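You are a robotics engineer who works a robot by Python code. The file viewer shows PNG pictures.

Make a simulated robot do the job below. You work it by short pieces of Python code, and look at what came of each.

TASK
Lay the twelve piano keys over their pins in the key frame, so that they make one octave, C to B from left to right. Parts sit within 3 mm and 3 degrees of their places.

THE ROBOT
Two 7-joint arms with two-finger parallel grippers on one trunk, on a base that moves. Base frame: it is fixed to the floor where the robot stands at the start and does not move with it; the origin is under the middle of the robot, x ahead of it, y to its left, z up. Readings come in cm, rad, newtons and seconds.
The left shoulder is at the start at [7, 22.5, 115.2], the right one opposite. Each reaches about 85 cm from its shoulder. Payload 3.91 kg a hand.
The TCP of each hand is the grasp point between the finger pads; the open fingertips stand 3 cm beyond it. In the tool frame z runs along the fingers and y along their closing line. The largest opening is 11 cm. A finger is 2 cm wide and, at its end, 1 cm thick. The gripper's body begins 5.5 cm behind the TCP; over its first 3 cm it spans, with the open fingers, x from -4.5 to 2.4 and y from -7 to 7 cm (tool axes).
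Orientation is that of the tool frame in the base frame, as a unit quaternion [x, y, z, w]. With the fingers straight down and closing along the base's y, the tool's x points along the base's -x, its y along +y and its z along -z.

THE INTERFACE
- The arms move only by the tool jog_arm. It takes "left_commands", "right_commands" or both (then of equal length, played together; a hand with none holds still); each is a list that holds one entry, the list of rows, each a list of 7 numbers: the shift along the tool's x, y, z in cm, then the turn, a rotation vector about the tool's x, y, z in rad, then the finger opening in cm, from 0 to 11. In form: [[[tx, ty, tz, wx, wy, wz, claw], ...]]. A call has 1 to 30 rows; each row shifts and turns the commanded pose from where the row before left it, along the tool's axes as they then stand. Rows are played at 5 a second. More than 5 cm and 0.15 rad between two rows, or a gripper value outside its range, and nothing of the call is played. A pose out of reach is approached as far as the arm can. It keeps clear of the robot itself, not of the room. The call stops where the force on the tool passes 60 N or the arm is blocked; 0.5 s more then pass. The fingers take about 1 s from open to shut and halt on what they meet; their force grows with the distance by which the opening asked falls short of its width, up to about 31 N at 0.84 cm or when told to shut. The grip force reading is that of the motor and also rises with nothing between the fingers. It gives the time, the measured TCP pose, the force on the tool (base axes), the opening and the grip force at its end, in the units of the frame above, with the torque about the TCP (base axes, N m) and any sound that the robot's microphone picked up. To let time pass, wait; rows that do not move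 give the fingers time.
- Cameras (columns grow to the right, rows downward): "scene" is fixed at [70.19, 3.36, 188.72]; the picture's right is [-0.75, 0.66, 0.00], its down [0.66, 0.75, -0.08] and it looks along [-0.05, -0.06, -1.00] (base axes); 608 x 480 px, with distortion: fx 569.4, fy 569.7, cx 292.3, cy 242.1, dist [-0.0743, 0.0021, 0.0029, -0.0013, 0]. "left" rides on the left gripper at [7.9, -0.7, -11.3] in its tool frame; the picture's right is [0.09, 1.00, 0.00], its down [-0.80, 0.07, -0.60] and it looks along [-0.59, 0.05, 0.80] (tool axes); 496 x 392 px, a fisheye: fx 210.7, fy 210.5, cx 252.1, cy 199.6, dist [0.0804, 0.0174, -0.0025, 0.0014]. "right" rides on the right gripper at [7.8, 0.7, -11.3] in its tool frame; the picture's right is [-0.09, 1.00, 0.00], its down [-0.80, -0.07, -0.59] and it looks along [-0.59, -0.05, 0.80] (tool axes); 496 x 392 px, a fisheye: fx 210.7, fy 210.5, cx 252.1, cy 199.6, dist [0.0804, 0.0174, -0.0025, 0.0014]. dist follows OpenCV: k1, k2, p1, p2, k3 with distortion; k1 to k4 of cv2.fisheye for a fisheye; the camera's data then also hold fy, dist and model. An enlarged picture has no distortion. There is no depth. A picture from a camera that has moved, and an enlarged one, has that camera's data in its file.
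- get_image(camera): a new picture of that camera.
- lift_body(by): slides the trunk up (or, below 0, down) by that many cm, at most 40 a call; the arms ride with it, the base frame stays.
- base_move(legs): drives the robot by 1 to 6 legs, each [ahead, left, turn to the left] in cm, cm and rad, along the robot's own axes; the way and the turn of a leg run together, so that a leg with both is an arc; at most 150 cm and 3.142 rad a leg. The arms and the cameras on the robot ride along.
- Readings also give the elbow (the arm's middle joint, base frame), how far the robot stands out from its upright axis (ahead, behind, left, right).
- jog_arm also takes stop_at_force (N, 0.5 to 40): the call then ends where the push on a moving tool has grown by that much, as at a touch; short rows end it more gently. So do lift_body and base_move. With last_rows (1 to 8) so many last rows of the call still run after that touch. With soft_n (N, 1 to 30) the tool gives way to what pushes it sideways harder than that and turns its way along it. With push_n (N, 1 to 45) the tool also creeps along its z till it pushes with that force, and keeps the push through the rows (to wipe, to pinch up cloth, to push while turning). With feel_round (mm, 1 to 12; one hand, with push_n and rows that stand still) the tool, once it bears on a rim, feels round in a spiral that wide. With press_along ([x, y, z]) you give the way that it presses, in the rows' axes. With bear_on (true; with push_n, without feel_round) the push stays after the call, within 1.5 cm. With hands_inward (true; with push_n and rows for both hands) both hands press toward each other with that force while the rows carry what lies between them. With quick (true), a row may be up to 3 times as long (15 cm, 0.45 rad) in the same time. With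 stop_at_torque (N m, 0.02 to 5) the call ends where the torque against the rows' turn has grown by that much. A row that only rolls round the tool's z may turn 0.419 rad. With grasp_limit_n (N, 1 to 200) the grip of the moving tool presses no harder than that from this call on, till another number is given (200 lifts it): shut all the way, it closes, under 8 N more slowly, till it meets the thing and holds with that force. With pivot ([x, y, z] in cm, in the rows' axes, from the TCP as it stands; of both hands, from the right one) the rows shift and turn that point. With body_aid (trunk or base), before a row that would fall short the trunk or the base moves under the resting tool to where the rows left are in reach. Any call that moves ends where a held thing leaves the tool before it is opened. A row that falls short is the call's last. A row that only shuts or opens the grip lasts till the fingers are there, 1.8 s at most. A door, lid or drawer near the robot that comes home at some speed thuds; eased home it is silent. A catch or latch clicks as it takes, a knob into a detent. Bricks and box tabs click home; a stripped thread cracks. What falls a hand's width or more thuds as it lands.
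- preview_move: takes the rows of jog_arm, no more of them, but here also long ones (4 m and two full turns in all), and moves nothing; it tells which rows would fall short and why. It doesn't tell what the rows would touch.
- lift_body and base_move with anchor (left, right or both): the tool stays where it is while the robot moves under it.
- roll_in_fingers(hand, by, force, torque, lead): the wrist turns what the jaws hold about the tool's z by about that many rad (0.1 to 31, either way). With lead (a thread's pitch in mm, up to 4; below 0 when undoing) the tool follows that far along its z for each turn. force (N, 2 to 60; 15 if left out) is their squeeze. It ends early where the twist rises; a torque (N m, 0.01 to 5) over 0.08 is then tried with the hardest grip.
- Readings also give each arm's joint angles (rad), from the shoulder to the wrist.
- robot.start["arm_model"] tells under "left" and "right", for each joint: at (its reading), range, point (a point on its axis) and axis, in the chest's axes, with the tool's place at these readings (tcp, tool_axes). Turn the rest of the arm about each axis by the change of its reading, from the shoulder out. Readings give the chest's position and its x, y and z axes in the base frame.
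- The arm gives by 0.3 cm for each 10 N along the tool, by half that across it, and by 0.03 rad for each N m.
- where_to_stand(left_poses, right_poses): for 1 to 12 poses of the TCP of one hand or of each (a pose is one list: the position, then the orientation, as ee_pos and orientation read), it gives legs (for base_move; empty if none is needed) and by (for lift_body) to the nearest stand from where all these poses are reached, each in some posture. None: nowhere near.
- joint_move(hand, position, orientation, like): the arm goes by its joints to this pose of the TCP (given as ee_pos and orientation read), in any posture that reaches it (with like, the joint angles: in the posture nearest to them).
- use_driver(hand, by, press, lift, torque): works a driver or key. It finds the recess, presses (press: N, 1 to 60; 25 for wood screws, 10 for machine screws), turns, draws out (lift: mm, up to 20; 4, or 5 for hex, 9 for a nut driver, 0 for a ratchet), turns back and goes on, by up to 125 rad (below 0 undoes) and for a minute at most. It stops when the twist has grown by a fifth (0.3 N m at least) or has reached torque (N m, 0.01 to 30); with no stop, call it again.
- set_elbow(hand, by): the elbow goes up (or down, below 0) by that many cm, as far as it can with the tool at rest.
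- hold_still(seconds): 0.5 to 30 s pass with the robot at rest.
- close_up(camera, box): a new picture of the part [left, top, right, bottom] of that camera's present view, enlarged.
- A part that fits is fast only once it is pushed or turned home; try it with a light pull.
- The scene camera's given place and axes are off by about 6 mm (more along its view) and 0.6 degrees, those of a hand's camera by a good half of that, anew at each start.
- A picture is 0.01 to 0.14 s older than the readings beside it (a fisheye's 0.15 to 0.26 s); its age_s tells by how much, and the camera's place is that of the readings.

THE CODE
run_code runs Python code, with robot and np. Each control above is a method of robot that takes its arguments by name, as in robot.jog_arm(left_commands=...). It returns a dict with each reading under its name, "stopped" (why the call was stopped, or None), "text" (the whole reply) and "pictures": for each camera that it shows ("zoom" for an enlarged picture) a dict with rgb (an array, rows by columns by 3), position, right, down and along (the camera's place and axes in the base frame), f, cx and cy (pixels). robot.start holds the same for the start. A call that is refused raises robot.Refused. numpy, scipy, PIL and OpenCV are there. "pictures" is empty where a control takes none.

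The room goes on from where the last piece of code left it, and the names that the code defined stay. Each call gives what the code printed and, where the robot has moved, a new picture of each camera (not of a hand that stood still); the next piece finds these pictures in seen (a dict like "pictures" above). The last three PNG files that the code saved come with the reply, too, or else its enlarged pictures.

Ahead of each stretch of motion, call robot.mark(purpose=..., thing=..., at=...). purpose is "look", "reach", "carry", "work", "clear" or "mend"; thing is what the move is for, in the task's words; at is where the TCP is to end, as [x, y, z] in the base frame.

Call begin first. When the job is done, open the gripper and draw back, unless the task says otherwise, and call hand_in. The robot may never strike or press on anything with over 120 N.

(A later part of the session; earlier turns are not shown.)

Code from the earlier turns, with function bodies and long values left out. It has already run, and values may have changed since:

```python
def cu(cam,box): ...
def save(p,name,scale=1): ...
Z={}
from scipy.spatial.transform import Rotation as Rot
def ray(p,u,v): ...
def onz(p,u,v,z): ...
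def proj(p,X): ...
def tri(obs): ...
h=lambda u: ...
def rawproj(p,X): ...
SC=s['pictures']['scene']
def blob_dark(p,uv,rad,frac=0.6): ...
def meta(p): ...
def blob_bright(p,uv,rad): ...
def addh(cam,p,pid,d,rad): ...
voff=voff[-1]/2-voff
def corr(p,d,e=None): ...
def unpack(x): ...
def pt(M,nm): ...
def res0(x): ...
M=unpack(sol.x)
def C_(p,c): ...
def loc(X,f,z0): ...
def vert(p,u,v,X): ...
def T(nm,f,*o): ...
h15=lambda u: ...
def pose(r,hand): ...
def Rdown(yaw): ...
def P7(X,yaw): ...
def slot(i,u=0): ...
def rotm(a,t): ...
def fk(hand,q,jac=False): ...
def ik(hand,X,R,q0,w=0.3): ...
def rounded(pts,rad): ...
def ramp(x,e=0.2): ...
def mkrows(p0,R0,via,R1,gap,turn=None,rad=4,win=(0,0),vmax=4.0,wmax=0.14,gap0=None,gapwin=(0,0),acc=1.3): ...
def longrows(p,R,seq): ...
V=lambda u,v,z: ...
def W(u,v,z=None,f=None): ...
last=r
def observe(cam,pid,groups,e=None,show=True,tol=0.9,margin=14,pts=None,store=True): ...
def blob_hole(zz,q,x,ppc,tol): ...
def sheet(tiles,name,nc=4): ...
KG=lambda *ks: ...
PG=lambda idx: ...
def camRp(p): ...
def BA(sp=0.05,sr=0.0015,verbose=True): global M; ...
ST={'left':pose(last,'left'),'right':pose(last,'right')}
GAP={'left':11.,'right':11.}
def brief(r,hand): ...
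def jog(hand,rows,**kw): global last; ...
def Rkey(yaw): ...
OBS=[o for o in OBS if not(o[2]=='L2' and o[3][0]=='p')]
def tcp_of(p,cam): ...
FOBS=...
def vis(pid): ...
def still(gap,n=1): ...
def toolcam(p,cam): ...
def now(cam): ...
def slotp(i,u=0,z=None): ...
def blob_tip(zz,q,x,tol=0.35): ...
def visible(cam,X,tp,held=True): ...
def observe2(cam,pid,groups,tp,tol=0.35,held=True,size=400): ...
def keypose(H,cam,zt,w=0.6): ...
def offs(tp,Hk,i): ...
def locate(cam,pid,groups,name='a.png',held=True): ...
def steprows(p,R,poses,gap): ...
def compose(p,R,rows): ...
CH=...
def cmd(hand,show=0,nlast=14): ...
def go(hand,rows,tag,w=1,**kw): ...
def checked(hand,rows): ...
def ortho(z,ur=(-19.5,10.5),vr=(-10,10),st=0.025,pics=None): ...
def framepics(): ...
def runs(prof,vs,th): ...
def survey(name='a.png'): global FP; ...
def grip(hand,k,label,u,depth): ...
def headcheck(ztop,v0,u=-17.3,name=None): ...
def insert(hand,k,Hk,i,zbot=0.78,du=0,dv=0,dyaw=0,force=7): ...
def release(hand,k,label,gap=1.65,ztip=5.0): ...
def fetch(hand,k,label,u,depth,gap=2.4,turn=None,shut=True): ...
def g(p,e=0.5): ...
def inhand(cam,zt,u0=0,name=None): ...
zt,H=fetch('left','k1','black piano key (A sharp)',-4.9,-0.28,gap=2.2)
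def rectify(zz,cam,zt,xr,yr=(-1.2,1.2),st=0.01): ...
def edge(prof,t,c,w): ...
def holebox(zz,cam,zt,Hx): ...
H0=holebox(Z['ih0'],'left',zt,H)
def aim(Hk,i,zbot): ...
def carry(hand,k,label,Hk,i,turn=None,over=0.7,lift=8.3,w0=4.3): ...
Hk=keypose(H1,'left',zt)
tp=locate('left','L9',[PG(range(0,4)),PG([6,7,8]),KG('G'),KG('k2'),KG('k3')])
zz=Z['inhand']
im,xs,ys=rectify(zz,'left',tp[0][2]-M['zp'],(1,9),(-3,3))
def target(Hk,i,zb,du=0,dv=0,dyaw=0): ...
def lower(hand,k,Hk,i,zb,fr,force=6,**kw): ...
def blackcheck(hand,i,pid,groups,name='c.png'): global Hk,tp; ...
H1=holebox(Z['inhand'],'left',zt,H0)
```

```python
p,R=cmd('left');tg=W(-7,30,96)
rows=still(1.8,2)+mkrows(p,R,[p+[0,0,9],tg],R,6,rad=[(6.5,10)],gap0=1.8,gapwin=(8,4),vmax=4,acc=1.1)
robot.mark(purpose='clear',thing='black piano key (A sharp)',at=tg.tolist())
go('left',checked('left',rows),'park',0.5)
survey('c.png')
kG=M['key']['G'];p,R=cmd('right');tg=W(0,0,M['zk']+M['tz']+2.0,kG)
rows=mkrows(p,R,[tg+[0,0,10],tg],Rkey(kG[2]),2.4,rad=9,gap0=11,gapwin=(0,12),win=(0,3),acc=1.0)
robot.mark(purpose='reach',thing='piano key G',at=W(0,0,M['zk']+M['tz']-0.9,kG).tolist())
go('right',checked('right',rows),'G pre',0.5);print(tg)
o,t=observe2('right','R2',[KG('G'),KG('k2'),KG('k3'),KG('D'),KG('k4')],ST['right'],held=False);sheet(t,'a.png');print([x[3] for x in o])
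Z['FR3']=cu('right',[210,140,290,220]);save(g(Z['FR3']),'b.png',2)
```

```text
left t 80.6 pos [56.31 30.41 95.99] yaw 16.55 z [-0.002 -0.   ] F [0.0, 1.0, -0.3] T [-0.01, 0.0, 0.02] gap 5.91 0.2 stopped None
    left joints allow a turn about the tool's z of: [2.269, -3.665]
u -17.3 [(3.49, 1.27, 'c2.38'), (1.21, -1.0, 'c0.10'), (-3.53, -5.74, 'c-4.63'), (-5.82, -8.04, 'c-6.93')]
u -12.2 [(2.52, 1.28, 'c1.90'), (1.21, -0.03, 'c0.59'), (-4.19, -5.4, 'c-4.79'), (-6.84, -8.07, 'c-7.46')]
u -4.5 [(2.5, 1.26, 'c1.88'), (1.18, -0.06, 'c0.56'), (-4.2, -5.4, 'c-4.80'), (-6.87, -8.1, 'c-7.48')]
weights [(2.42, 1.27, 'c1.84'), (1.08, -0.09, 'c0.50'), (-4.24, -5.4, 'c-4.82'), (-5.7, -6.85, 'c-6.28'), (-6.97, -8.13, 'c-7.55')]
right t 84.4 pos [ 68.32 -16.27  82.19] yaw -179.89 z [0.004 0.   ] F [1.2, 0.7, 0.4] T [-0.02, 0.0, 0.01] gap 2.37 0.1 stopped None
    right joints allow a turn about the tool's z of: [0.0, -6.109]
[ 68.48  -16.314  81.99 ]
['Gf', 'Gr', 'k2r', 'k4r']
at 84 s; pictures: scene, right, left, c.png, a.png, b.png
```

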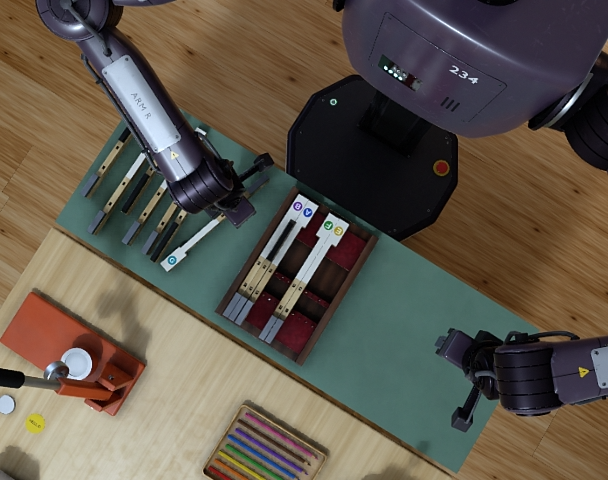

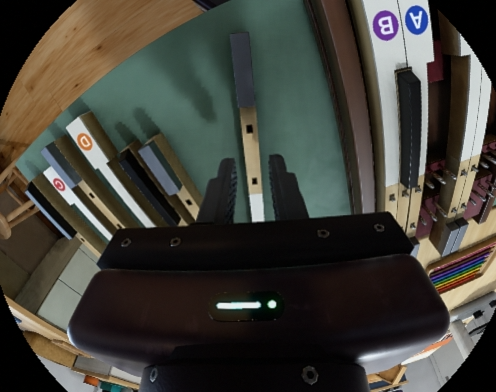

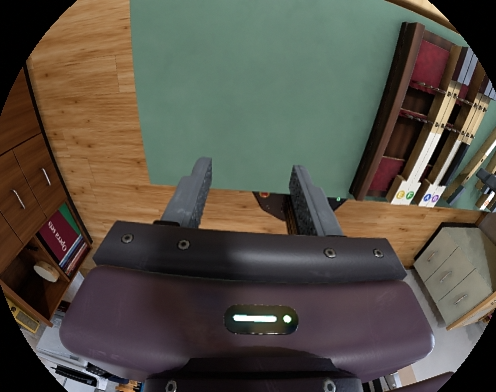

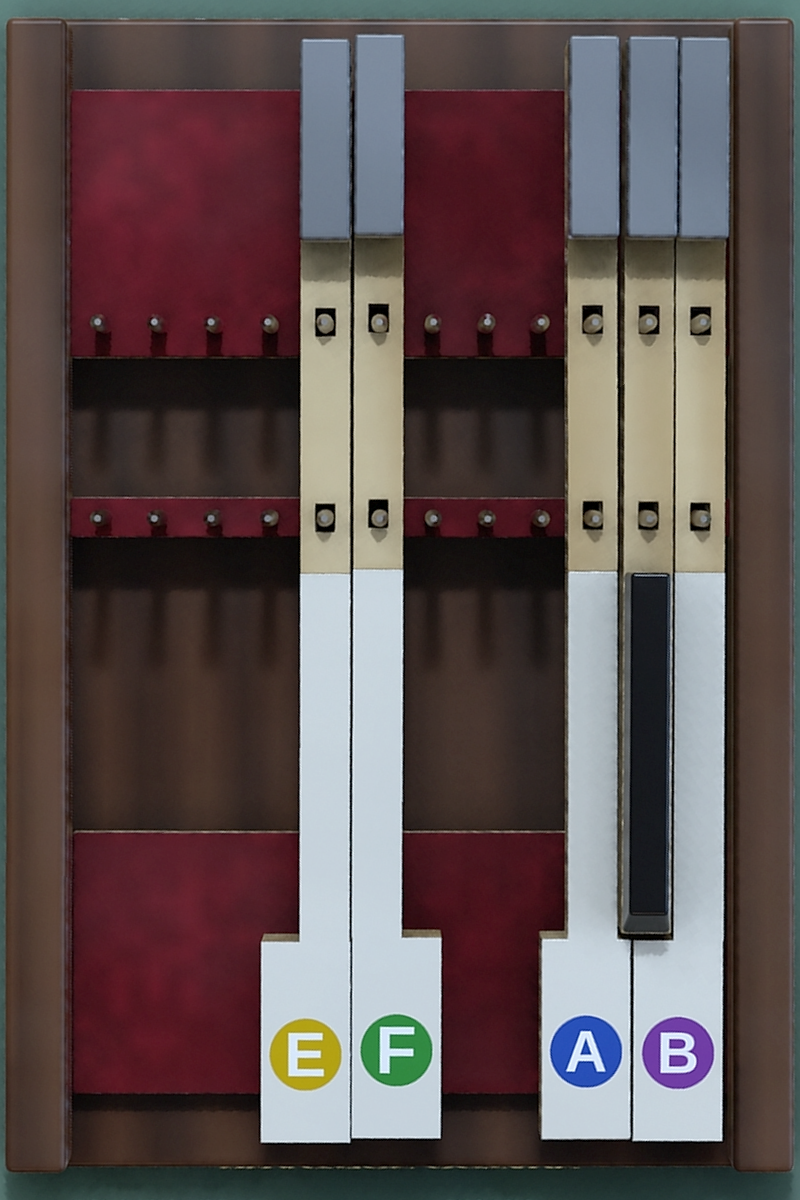

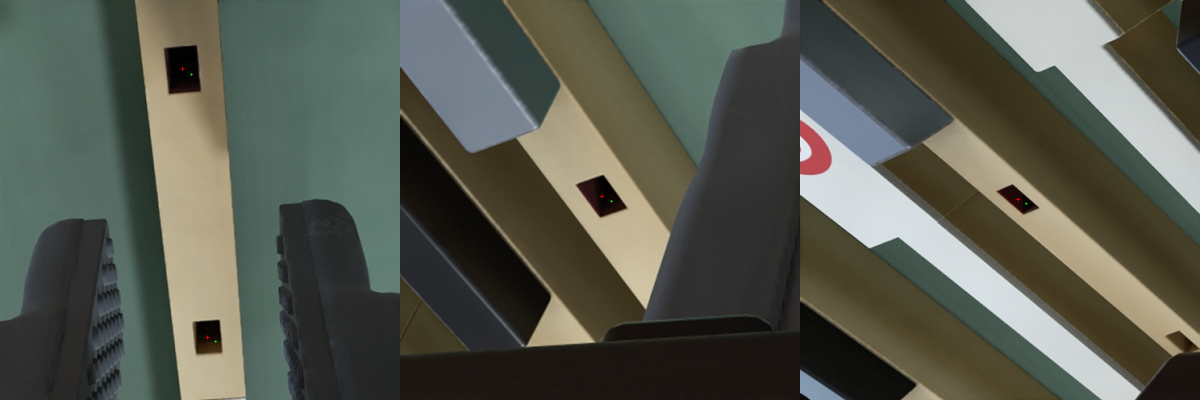

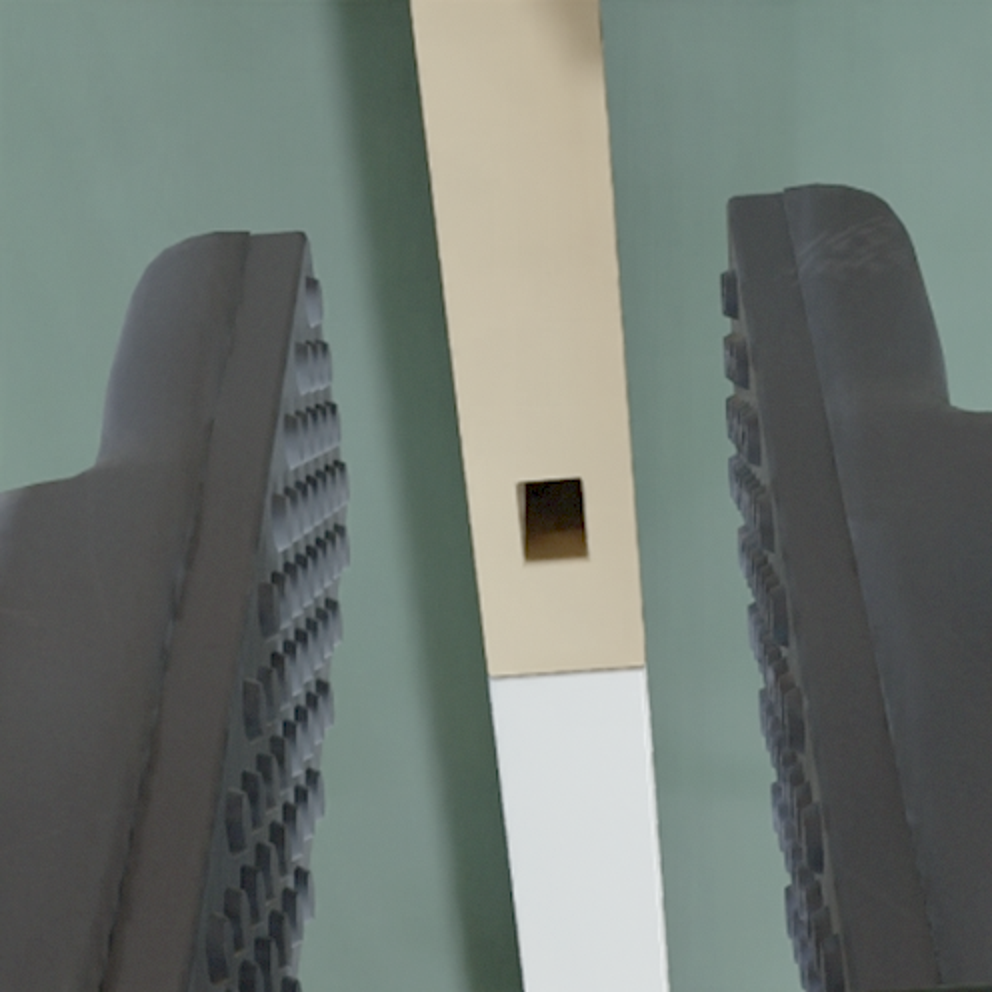

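```python
FOBS+=[('right',meta(Z['FR3']),'R2',(1,-1,2.39),np.array([h(304),h(231)])),('right',meta(Z['FR3']),'R2',(1,1,2.39),np.array([h(729),h(197)]))]
er=BA(sp=0.07,sr=0.002,verbose=['R1','R2']);print(vis('R2')[0],last['right_joint angles'])
CH['right'][-1]['obs']=vis('R2');CH['right'][0]['w']=0.5;cmd('right',2)
def grip(hand,k,label,u,depth):
    kk=M['key'][k];p,R=cmd(hand);tg=W(u,0,M['zk']+M['tz']-depth,kk)
    rows=checked(hand,mkrows(p,R,[tg],Rkey(kk[2]),GAP[hand],vmax=1.5,acc=0.8)+still(0))
    robot.mark(purpose='reach',thing=label,at=tg.tolist())
    go(hand,rows,k+' grip');print('  aim',tg)
    p,R=now(hand);zt=p[2]-M['zk'];return zt,inhand(hand,zt,-u,name='b.png')
def carry(hand,k,label,Hk,i,turn=None,over=0.7,lift=8.3,w0=4.3,**kw):
    p,R=cmd(hand);tg,Rt=target(Hk,i,M['zp']+over,**kw);zc=p[2]+lift
    for wm,ac in((0.145,0.9),(0.149,0.9),(0.149,1.1),(0.149,1.4)):
        rows=mkrows(p,R,[[p[0],p[1],zc],[tg[0],tg[1],zc],tg],Rt,0,turn=turn,rad=[(3.5,5),(5,2.3)],win=(w0,0.8),wmax=wm,vmax=3.2,acc=ac)
        if len(rows)<=30: break
    checked(hand,rows);robot.mark(purpose='carry',thing=label,at=aim(Hk,i,M['zk']+0.85)[0].tolist())
    go(hand,rows,k+' hover',0.5);print('  rows',len(rows),'aim',tg)
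zt,H=grip('right','G','piano key G',0,0.9)
if 1.0<last['right_finger_gap']<1.3 and all(x is not None for x in H):
    H0=holebox(Z['inhand'],'right',zt,H);Hk=keypose(H0,'right',zt);carry('right','G','piano key G',Hk,7,turn=np.pi,lift=8.6)
    inhand('right',zt,name='b.png');Hk=keypose(holebox(Z['inhand'],'right',zt,H0),'right',zt)
    tp=locate('right','R3',[PG(range(1,4)),PG([4,5,6]),PG([8,9,10]),KG('k2'),KG('k3'),KG('D')]);offs(tp,Hk,7);offs(cmd('right',4),Hk,7)
    headcheck(tp[0][2]-Hk[0][2],-2.35,name='c.png')
```

```text
scene [-0.673  0.094 -1.154] [ 5.276  9.135 -6.309]
left [-0.08  -0.124  0.32 ] [-1.776  7.83  -4.931]
right [-0.073  0.3    0.333] [ 2.892  1.97  -0.754]
zk zp hs sc fr [77.004 80.386  4.901  1.    71.79   3.704  0.298] sd [0.171 0.171 0.005 0.001 0.024 0.023 0.001]
tip,halfw,gapoff [2.956 0.967 0.089] [0.168 0.01  0.014] odo [ 0.027  0.091 -0.   ]
finger res [-0.013  0.003 -0.007  0.017 -0.006 -0.01  -0.004 -0.021 -0.004  0.001 -0.004 -0.007 -0.015  0.005  0.005  0.015 -0.001  0.002 -0.006 -0.009  0.004  0.003
  0.002  0.003]
R1 48 rms 0.013 [-0.04  -0.046 -0.069] [0.23  1.269 0.215]
R2 4 rms 0.003 [0.052 0.103 0.011] [ 0.266 -0.153  0.7  ]
[ 68.37  -16.298  82.124] [1.431, 0.826, -1.962, 1.951, -1.138, -0.272, 2.951]
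   actual-cmd start [ 0.045 -0.031 -0.067] [ 0.5 -0.3  0.9]
   actual-cmd G pre [-0.045  0.031  0.067] [-3.4 -3.7 -1. ]
right t 86.6 pos [ 68.41 -16.38  79.15] yaw -179.89 z [0.002 0.   ] F [0.6, -0.3, -0.6] T [0.0, 0.04, 0.02] gap 1.16 31.1 stopped None
    right joints allow a turn about the tool's z of: [0.175, -6.109]
  aim [ 68.456 -16.339  79.061]
 hole in tool [-2.491  0.003  2.153] area 0.97 hole in tool [ 2.384 -0.006  2.153] area 0.99 spacing 4.875
  hole x -2.859..-2.140 (len 0.719) y c -0.002 w 0.498 | shaft c -0.018 w 1.189
  hole x 2.020..2.732 (len 0.711) y c -0.009 w 0.509 | shaft c -0.002 w 1.235
  spacing 4.875
right t 92.9 pos [72.49  1.62 85.27] yaw 16.68 z [ 0.005 -0.003] F [-0.4, 0.1, -0.7] T [0.01, -0.03, 0.0] gap 1.16 30.8 stopped None
    right joints allow a turn about the tool's z of: [3.491, -2.967]
  rows 29 aim [72.508  1.651 85.181]
 hole in tool [-2.47   0.005  2.153] area 0.92 hole in tool [2.388 0.003 2.153] area 0.99 spacing 4.858
  hole x -2.839..-2.137 (len 0.702) y c 0.003 w 0.501 | shaft c -0.019 w 1.187
  hole x 2.022..2.735 (len 0.713) y c 0.001 w 0.508 | shaft c 0.003 w 1.238
  spacing 4.866
  R3 16 rms 0.060 read [72.49  1.62 85.27] cam [72.508  1.631 85.214] vis [72.507  1.688 85.216]
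 bottom of hole f minus pin tip (u,v,z) [0.013 0.037 0.718]
 bottom of hole r minus pin tip (u,v,z) [-0.001  0.006  0.713]
 tilt [-0.    -0.003]
   actual-cmd start [ 0.102 -0.065 -0.143] [1.4 0.7 1.7]
   actual-cmd G pre [-0.026  0.028 -0.006] [-2.5 -2.6 -0.2]
   actual-cmd G grip [-0.013  0.013  0.024] [-0.8 -1.2  0.7]
   actual-cmd G hover [-0.024 -0.013  0.054] [-4.4 -1.4 -5.1]
 bottom of hole f minus pin tip (u,v,z) [ 0.016 -0.007  0.687]
 bottom of hole r minus pin tip (u,v,z) [ 0.003 -0.014  0.688]
 tilt [ 0. -0.]
 held u -17.6 [(-1.11, -3.31, 'c-2.21')]
 held u -12.2 [(-1.45, -2.69, 'c-2.07')]
 along [(-16.76, -18.06)]
at 93 s; pictures: scene, right, b.png, a.png, c.png
```

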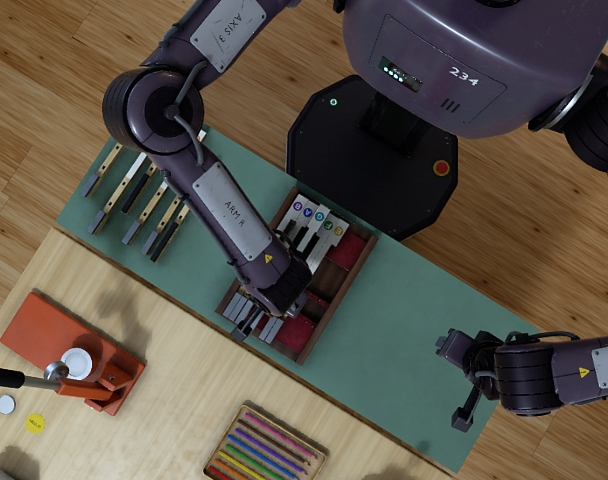

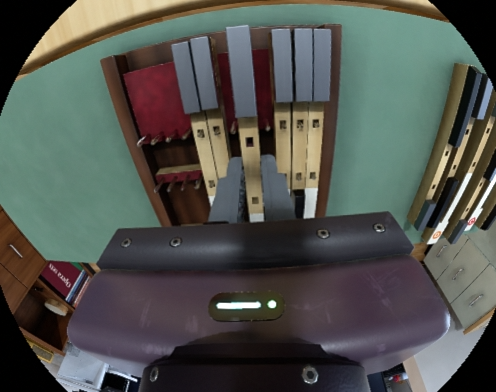

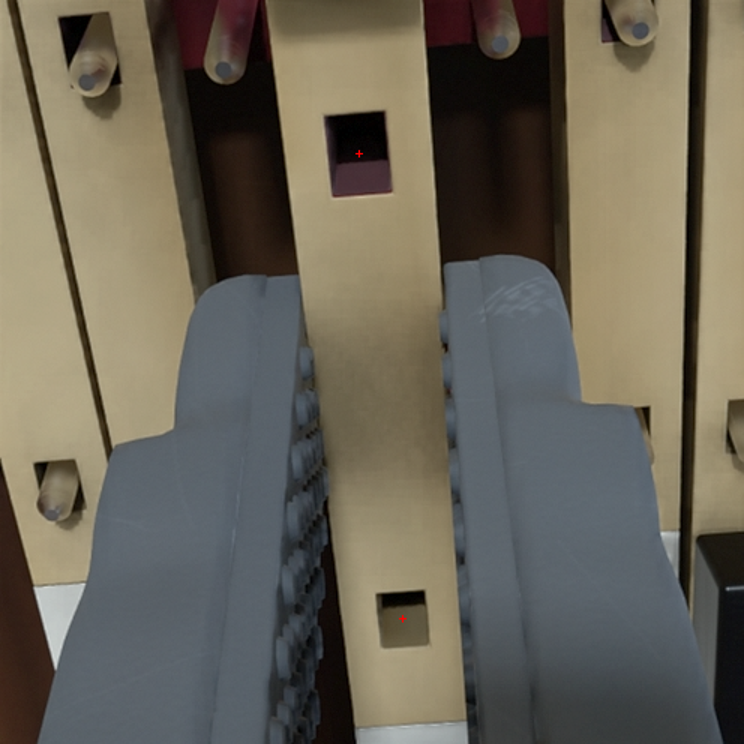

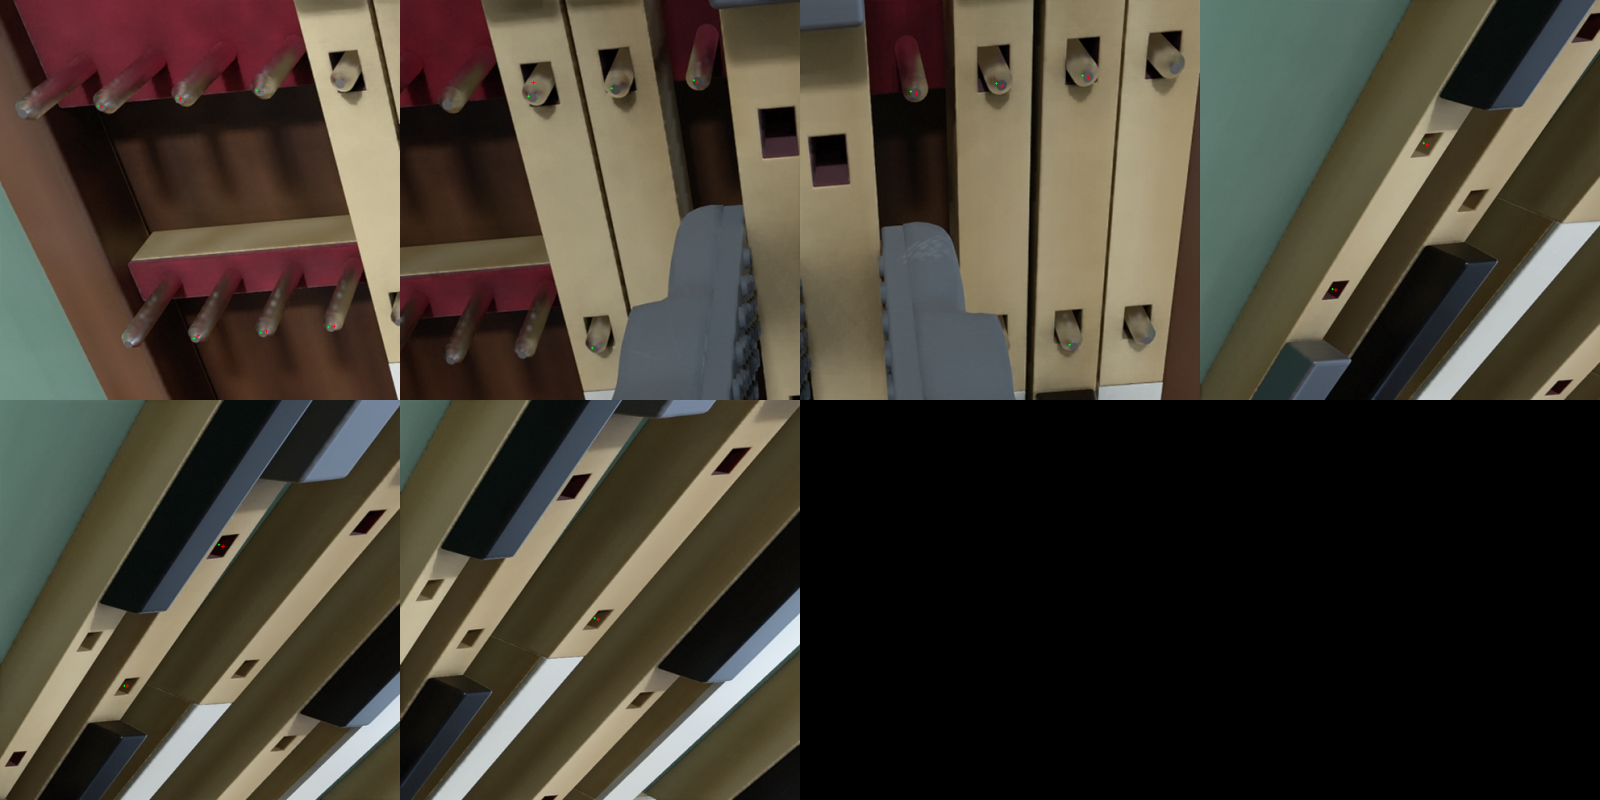

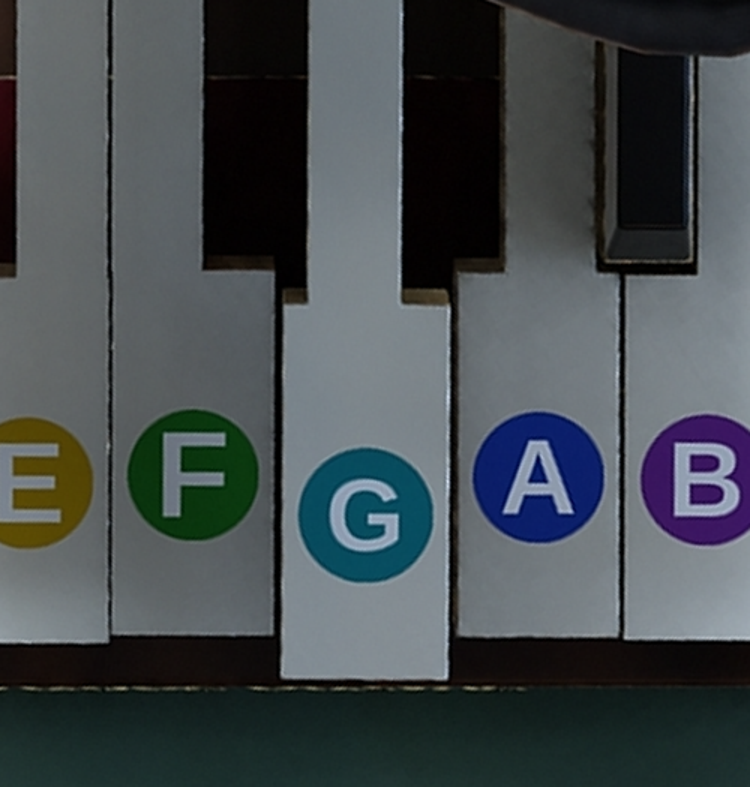

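```python
OBS[:]=[o for o in OBS if not(o[2]=='R3' and o[3] in('pr4',))]
r=insert('right','G',Hk,7,zbot=0.88,dv=0.0,dyaw=-0.002,force=6);cmd('right',2);headcheck(M['zk']+2.8,-2.35,name='c.png')
```

```text
right t 95.4 pos [72.37  1.63 81.91] yaw 16.68 z [ 0.003 -0.004] F [0.7, -1.6, 0.0] T [-0.02, 0.03, 0.06] gap 1.16 30.8 stopped None
    right joints allow a turn about the tool's z of: [3.491, -2.967]
 bottom of hole f minus pin tip (u,v,z) [-0.139 -0.042 -2.599]
 bottom of hole r minus pin tip (u,v,z) [-0.153 -0.071 -2.601]
 tilt [ 0.001 -0.005]
   actual-cmd G hover [0.025 0.    0.109] [-2.5 -2.  -4.7]
   actual-cmd G in [-0.094 -0.016 -0.043] [-3.2 -0.2 -3.6]
 held u -17.6 [(1.2, 0.37, 'c0.78'), (-2.05, -3.21, 'c-2.63'), (-4.76, -5.75, 'c-5.25')]
 held u -12.2 [(2.51, 1.28, 'c1.90'), (1.2, -0.02, 'c0.59'), (-1.44, -2.67, 'c-2.05')]
 along [(-16.78, -18.08)]
at 95 s; pictures: scene, right, b.png, c.png
```

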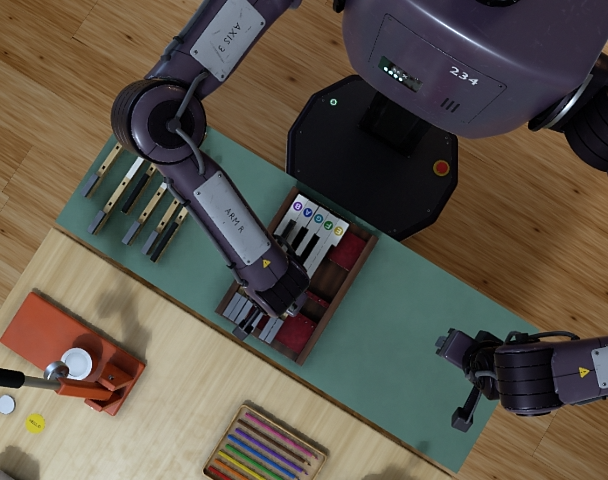

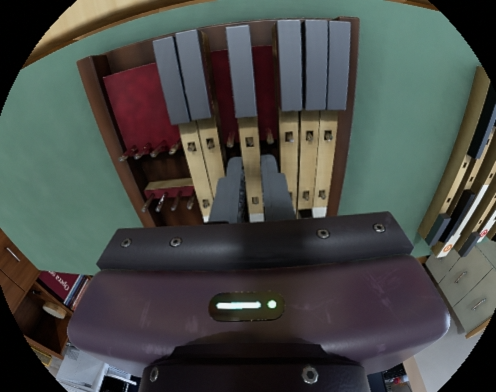

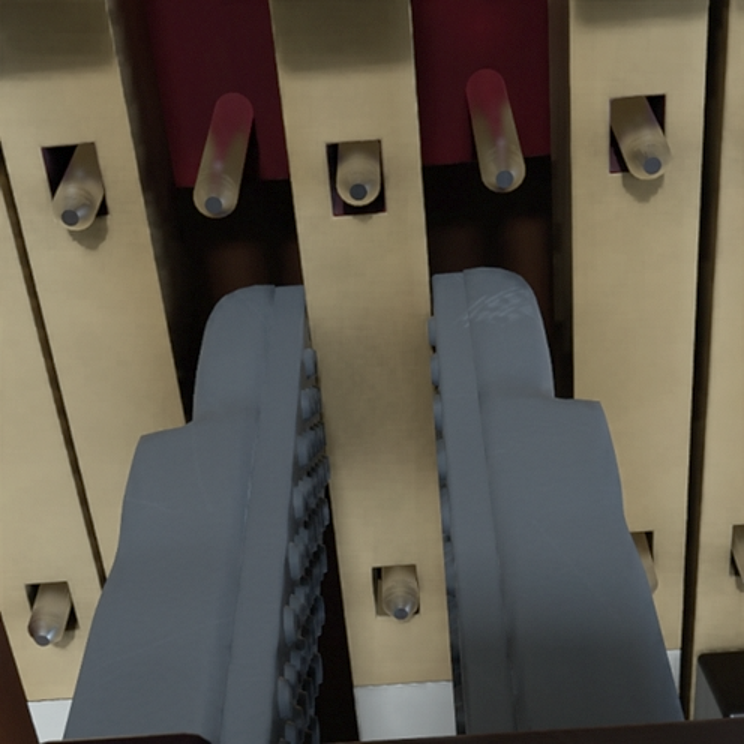

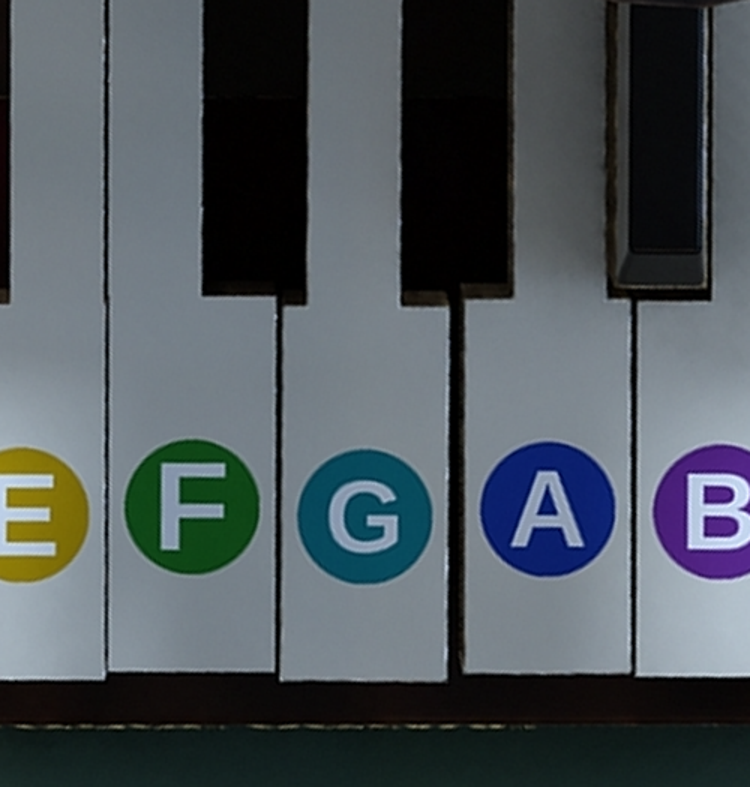

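```python
release('right','G','piano key G',gap=1.6)
zt,H=fetch('right','D','piano key D',0,0.9,gap=2.3)
survey('c.png')
if 1.0<last['right_finger_gap']<1.3 and all(x is not None for x in H):
    H0=holebox(Z['inhand'],'right',zt,H);Hk=keypose(H0,'right',zt);carry('right','D','piano key D',Hk,2,lift=8.6)
    inhand('right',zt,name='b.png');Hk=keypose(holebox(Z['inhand'],'right',zt,H0),'right',zt)
    tp=locate('right','R4',[PG(range(0,4)),PG([4,5,6]),PG([7,8,9]),KG('k2'),KG('k3')]);offs(tp,Hk,2);offs(cmd('right',5),Hk,2)
    headcheck(tp[0][2]-Hk[0][2],4.7)
```

```text
right t 97.9 pos [72.39  1.54 84.89] yaw 16.68 z [ 0.003 -0.004] F [0.4, -0.7, -1.0] T [0.01, 0.01, 0.01] gap 1.55 0.0 stopped None
    right joints allow a turn about the tool's z of: [3.491, -2.967]
right t 102.7 pos [ 79.88 -27.5   79.1 ] yaw 15.87 z [-0.004 -0.003] F [1.3, -0.2, 1.5] T [0.03, 0.0, 0.03] gap 1.16 31.4 stopped None
    right joints allow a turn about the tool's z of: [4.189, -2.269]
  rows 17 aim [ 80.106 -27.451  79.062]
 hole in tool [-2.323 -0.001  2.072] area 0.96 hole in tool [ 2.561 -0.005  2.072] area 1.01 spacing 4.884
u -17.3 [(3.49, 1.26, 'c2.38'), (1.18, -1.04, 'c0.07'), (-1.13, -3.35, 'c-2.24'), (-3.63, -8.07, 'c-5.85')]
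u -12.2 [(2.52, 1.28, 'c1.90'), (1.19, -0.05, 'c0.57'), (-1.48, -2.71, 'c-2.09'), (-4.29, -5.49, 'c-4.89'), (-6.86, -8.09, 'c-7.47')]
u -4.5 [(2.5, 1.26, 'c1.88'), (1.19, -0.06, 'c0.56'), (-1.52, -2.74, 'c-2.13'), (-4.3, -5.45, 'c-4.88'), (-6.88, -8.11, 'c-7.49')]
weights [(2.42, 1.27, 'c1.84'), (1.12, -0.04, 'c0.54'), (-1.61, -2.78, 'c-2.19'), (-4.35, -5.5, 'c-4.92'), (-5.7, -6.84, 'c-6.27'), (-6.97, -8.11, 'c-7.54')]
  hole x -2.683..-1.975 (len 0.708) y c -0.003 w 0.504 | shaft c -0.024 w 1.185
  hole x 2.194..2.908 (len 0.714) y c -0.007 w 0.512 | shaft c -0.005 w 1.236
  spacing 4.880
right t 107.2 pos [70.24  8.23 85.19] yaw 17.14 z [0.004 0.001] F [0.1, 0.2, -0.7] T [0.0, 0.01, 0.0] gap 1.16 30.1 stopped None
    right joints allow a turn about the tool's z of: [3.491, -3.142]
  rows 18 aim [70.321  8.173 85.096]
 hole in tool [-2.308  0.004  2.072] area 0.93 hole in tool [ 2.562 -0.002  2.072] area 1.01 spacing 4.869
  hole x -2.675..-1.974 (len 0.701) y c -0.000 w 0.500 | shaft c -0.025 w 1.185
  hole x 2.194..2.909 (len 0.715) y c -0.004 w 0.510 | shaft c -0.003 w 1.243
  spacing 4.876
  R4 15 rms 0.032 read [70.24  8.23 85.19] cam [70.229  8.3   85.176] vis [70.203  8.32  85.211]
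 bottom of hole f minus pin tip (u,v,z) [-0.049  0.161  0.801]
 bottom of hole r minus pin tip (u,v,z) [-0.059  0.175  0.823]
 tilt [ 0.005 -0.   ]
   actual-cmd G hover [0.046 0.017 0.114] [-1.9 -2.9 -2.7]
   actual-cmd G in [-0.07   0.002 -0.038] [-2.6 -1.1 -1.5]
   actual-cmd G up [-0.031 -0.047 -0.048] [-3.3 -1.2 -2.1]
   actual-cmd D grip [-0.091 -0.033  0.006] [-1.4  3.5 -2.6]
   actual-cmd D hover [-0.047  0.106  0.079] [-0.8 -4.4  2.7]
 bottom of hole f minus pin tip (u,v,z) [-0.005  0.006  0.704]
 bottom of hole r minus pin tip (u,v,z) [-0.015  0.008  0.705]
 tilt [0. 0.]
 held u -17.6 [(5.83, 3.58, 'c4.71')]
 held u -12.2 [(5.36, 4.11, 'c4.74'), (1.12, -0.06, 'c0.53')]
 along [(-16.83, -18.11)]
at 107 s; pictures: scene, right, c.png, b.png, a.png
```

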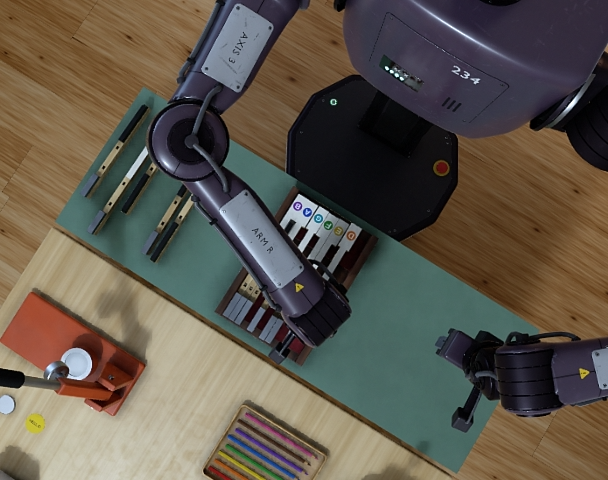

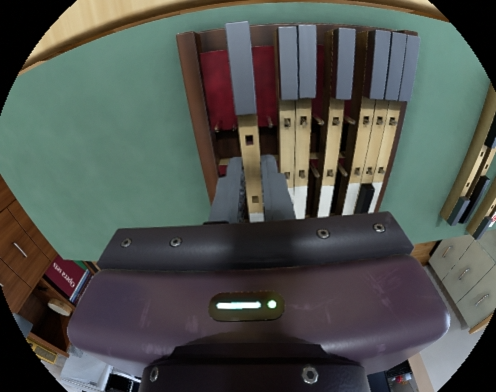

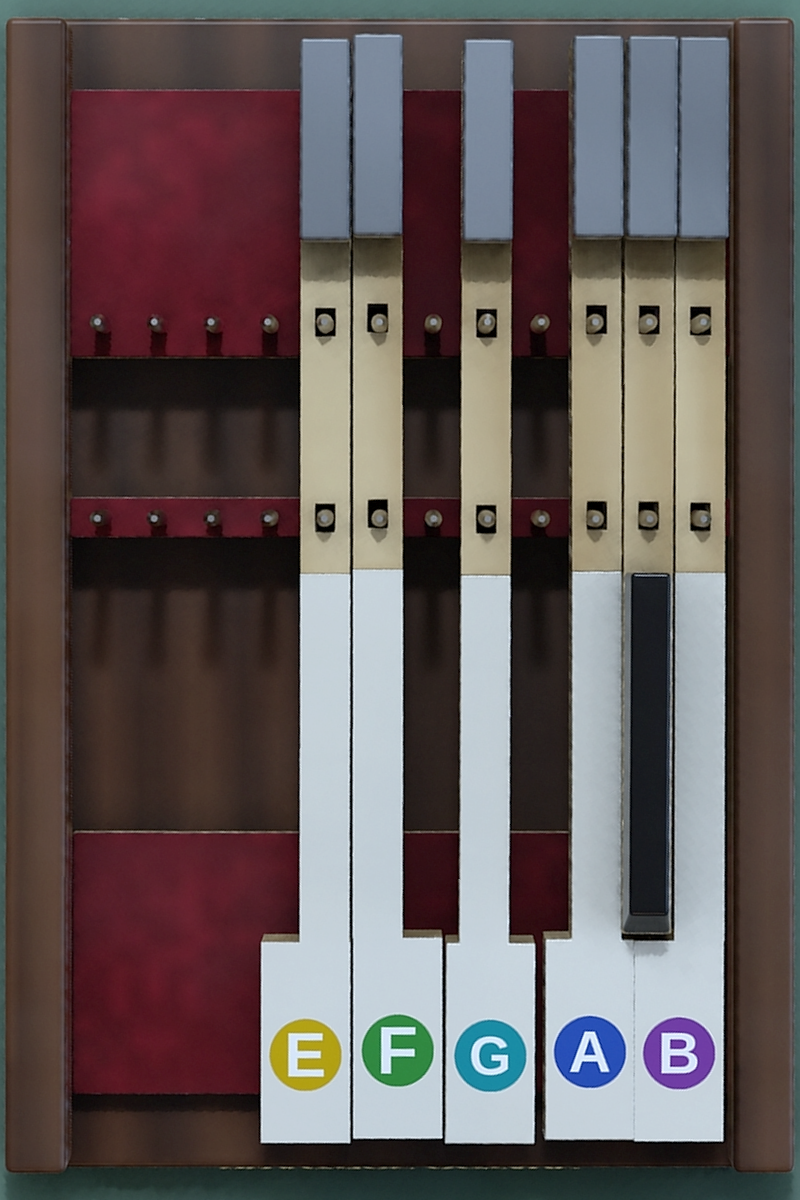

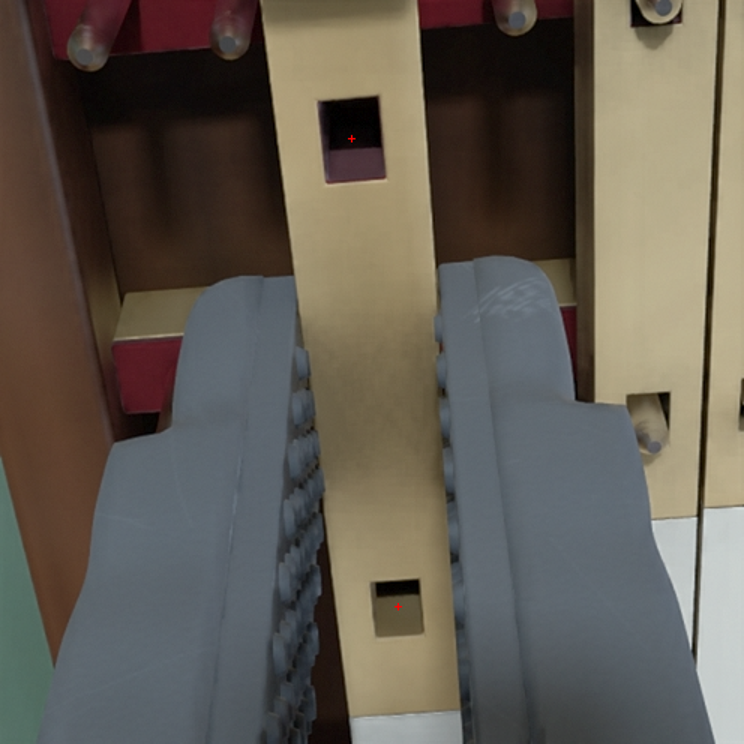

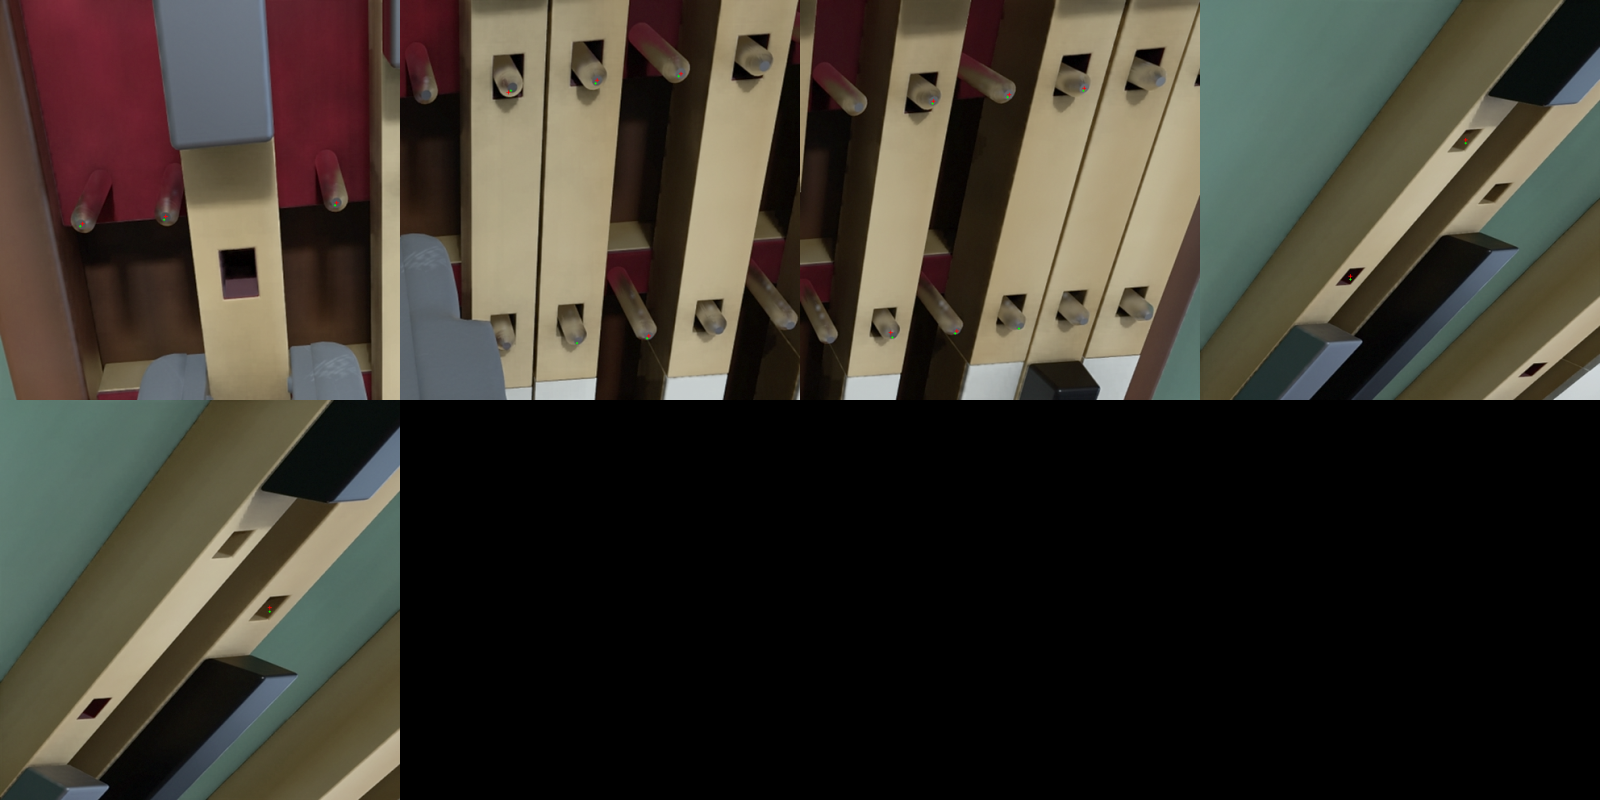

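```python
def tailcheck(ztop,v0,name=None):
    c=rawproj(C_(SC,'scene'),W(6,v0,ztop));zz=cu('scene',[c[0]-50,c[1]-40,c[0]+51,c[1]+40])
    im,us,vs=ortho(ztop+1.2,ur=(2,11),vr=(v0-4,v0+4),pics=[zz],st=0.02)
    im=g(im,0.6);im[:,[200-28,200+28]]//=2
    if name: save(im,name,2)
tailcheck(tp[0][2]-Hk[0][2],voff[2],'c.png')
c=rawproj(C_(SC,'scene'),W(-12,4.7,83));zz=cu('scene',[c[0]-50,c[1]-40,c[0]+51,c[1]+40]);im,us,vs=ortho(tp[0][2]-Hk[0][2],ur=(-19,-4),vr=(2.7,6.7),pics=[zz],st=0.02);save(g(im,0.7),'a.png')
for u in(-17.6,-13.6,-12.5,-11,-9.5,-8,-7):
    pr=im[abs(us-u)<0.2].astype(float).mean(0);w=1.11 if u<-13 else 0.62;a_,b_=edge(pr,vs,4.72+w,0.2),edge(pr,vs,4.72-w,0.2);print(u,round((a_+b_)/2,3),round(a_-b_,3))
zz=cu('right',[195,85,320,215]);im,xs,ys=rectify(zz,'right',tp[0][2]-M['zp'],(-4,4),(-4,5));save(g(np.clip(im[::-1],0,255),0.7),'b.png')
```

```text
-17.6 4.714 2.28
-13.6 4.728 2.277
-12.5 4.729 1.303
-11 4.734 1.306
-9.5 4.739 1.313
-8 4.778 1.247
-7 4.747 1.307
at 107 s; pictures: c.png, a.png, b.png
```

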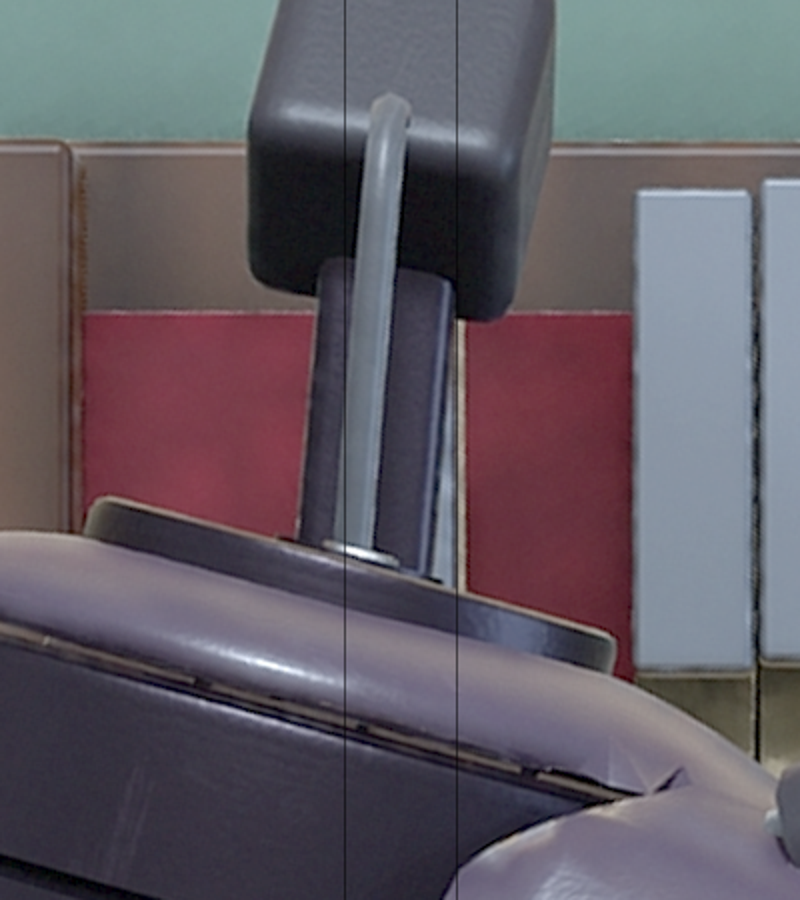

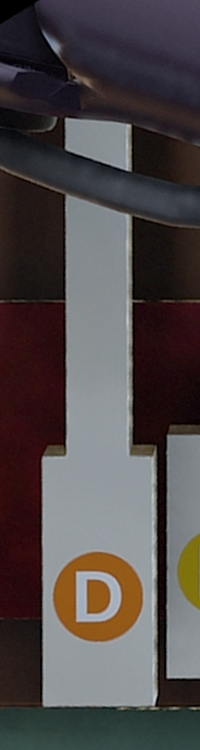

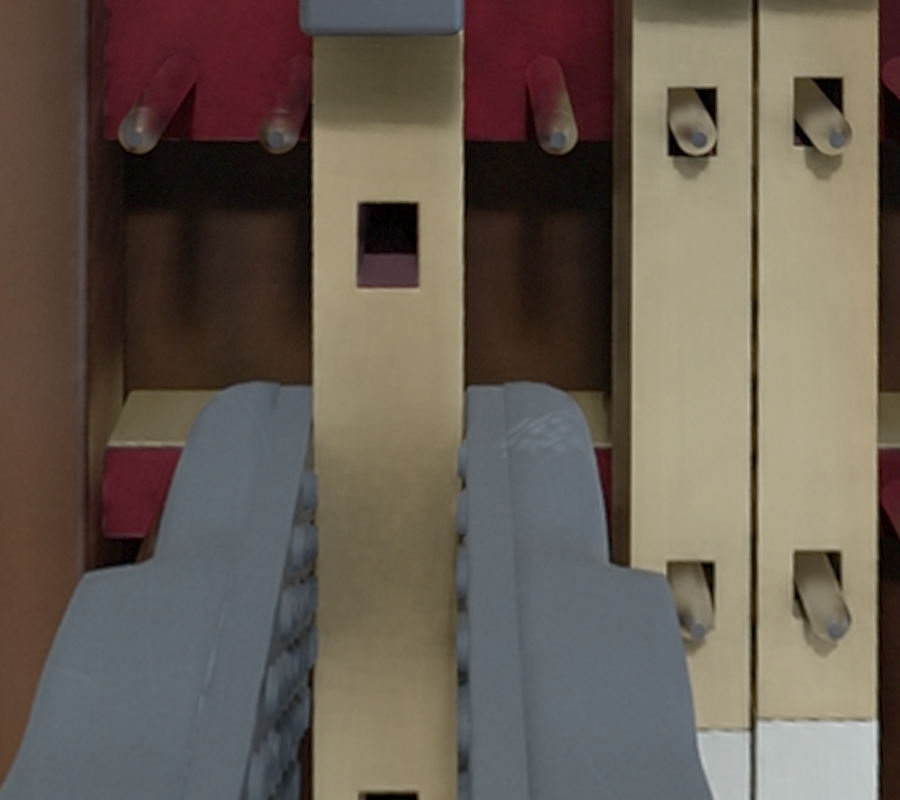

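```python
def linecheck(ztop,v0,side=1):
    c=rawproj(C_(SC,'scene'),W(-12,v0,ztop));zz=cu('scene',[c[0]-50,c[1]-40,c[0]+51,c[1]+40]);im,us,vs=ortho(ztop,ur=(-19,-4),vr=(v0-2,v0+2),pics=[zz],st=0.02)
    print(' scene: shaft offset',[(u,round(float(edge(im[abs(us-u)<0.2].astype(float).mean(0),vs,v0+side*0.62,0.25)-side*0.62-v0),3)) for u in(-12.5,-11,-9.5,-7)])
def handview(hand,name='b.png'):
    zz=cu(hand,[195,85,320,215]);im,xs,ys=rectify(zz,hand,tp[0][2]-M['zp'],(-4,4),(-4,5));save(g(np.clip(im[::-1],0,255),0.7),name)
lower('right','D low',Hk,2,M['zp']+0.22,[0.1,0.3,0.48],dv=-0.01,dyaw=-0.003,du=0.03)
tp=locate('right','R5',[PG(range(0,4)),PG([6,8]),KG('k2'),KG('k3')],name=None);offs(tp,Hk,2);cmd('right',2)
linecheck(tp[0][2]-Hk[0][2],voff[2]);handview('right')
```

```text
right t 108.1 pos [70.21  8.19 84.71] yaw 17.14 z [0.004 0.001] F [-1.2, 0.4, -0.8] T [0.0, -0.03, -0.01] gap 1.16 31.2 stopped None
    right joints allow a turn about the tool's z of: [3.491, -3.142]
  R5 10 rms 0.016 read [70.21  8.19 84.71] cam [70.198  8.248 84.507] vis [70.233  8.197 84.697]
 bottom of hole f minus pin tip (u,v,z) [-0.061  0.018  0.318]
 bottom of hole r minus pin tip (u,v,z) [-0.073  0.035  0.332]
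 tilt [ 0.004 -0.003]
   actual-cmd D hover [-0.     0.085  0.083] [-0.6 -3.8  1.3]
   actual-cmd D low [-0.084  0.067 -0.007] [-0.8 -2.7  3.7]
 scene: shaft offset [(-12.5, 0.046), (-11, 0.058), (-9.5, 0.058), (-7, 0.044)]
at 108 s; pictures: scene, right, b.png
```

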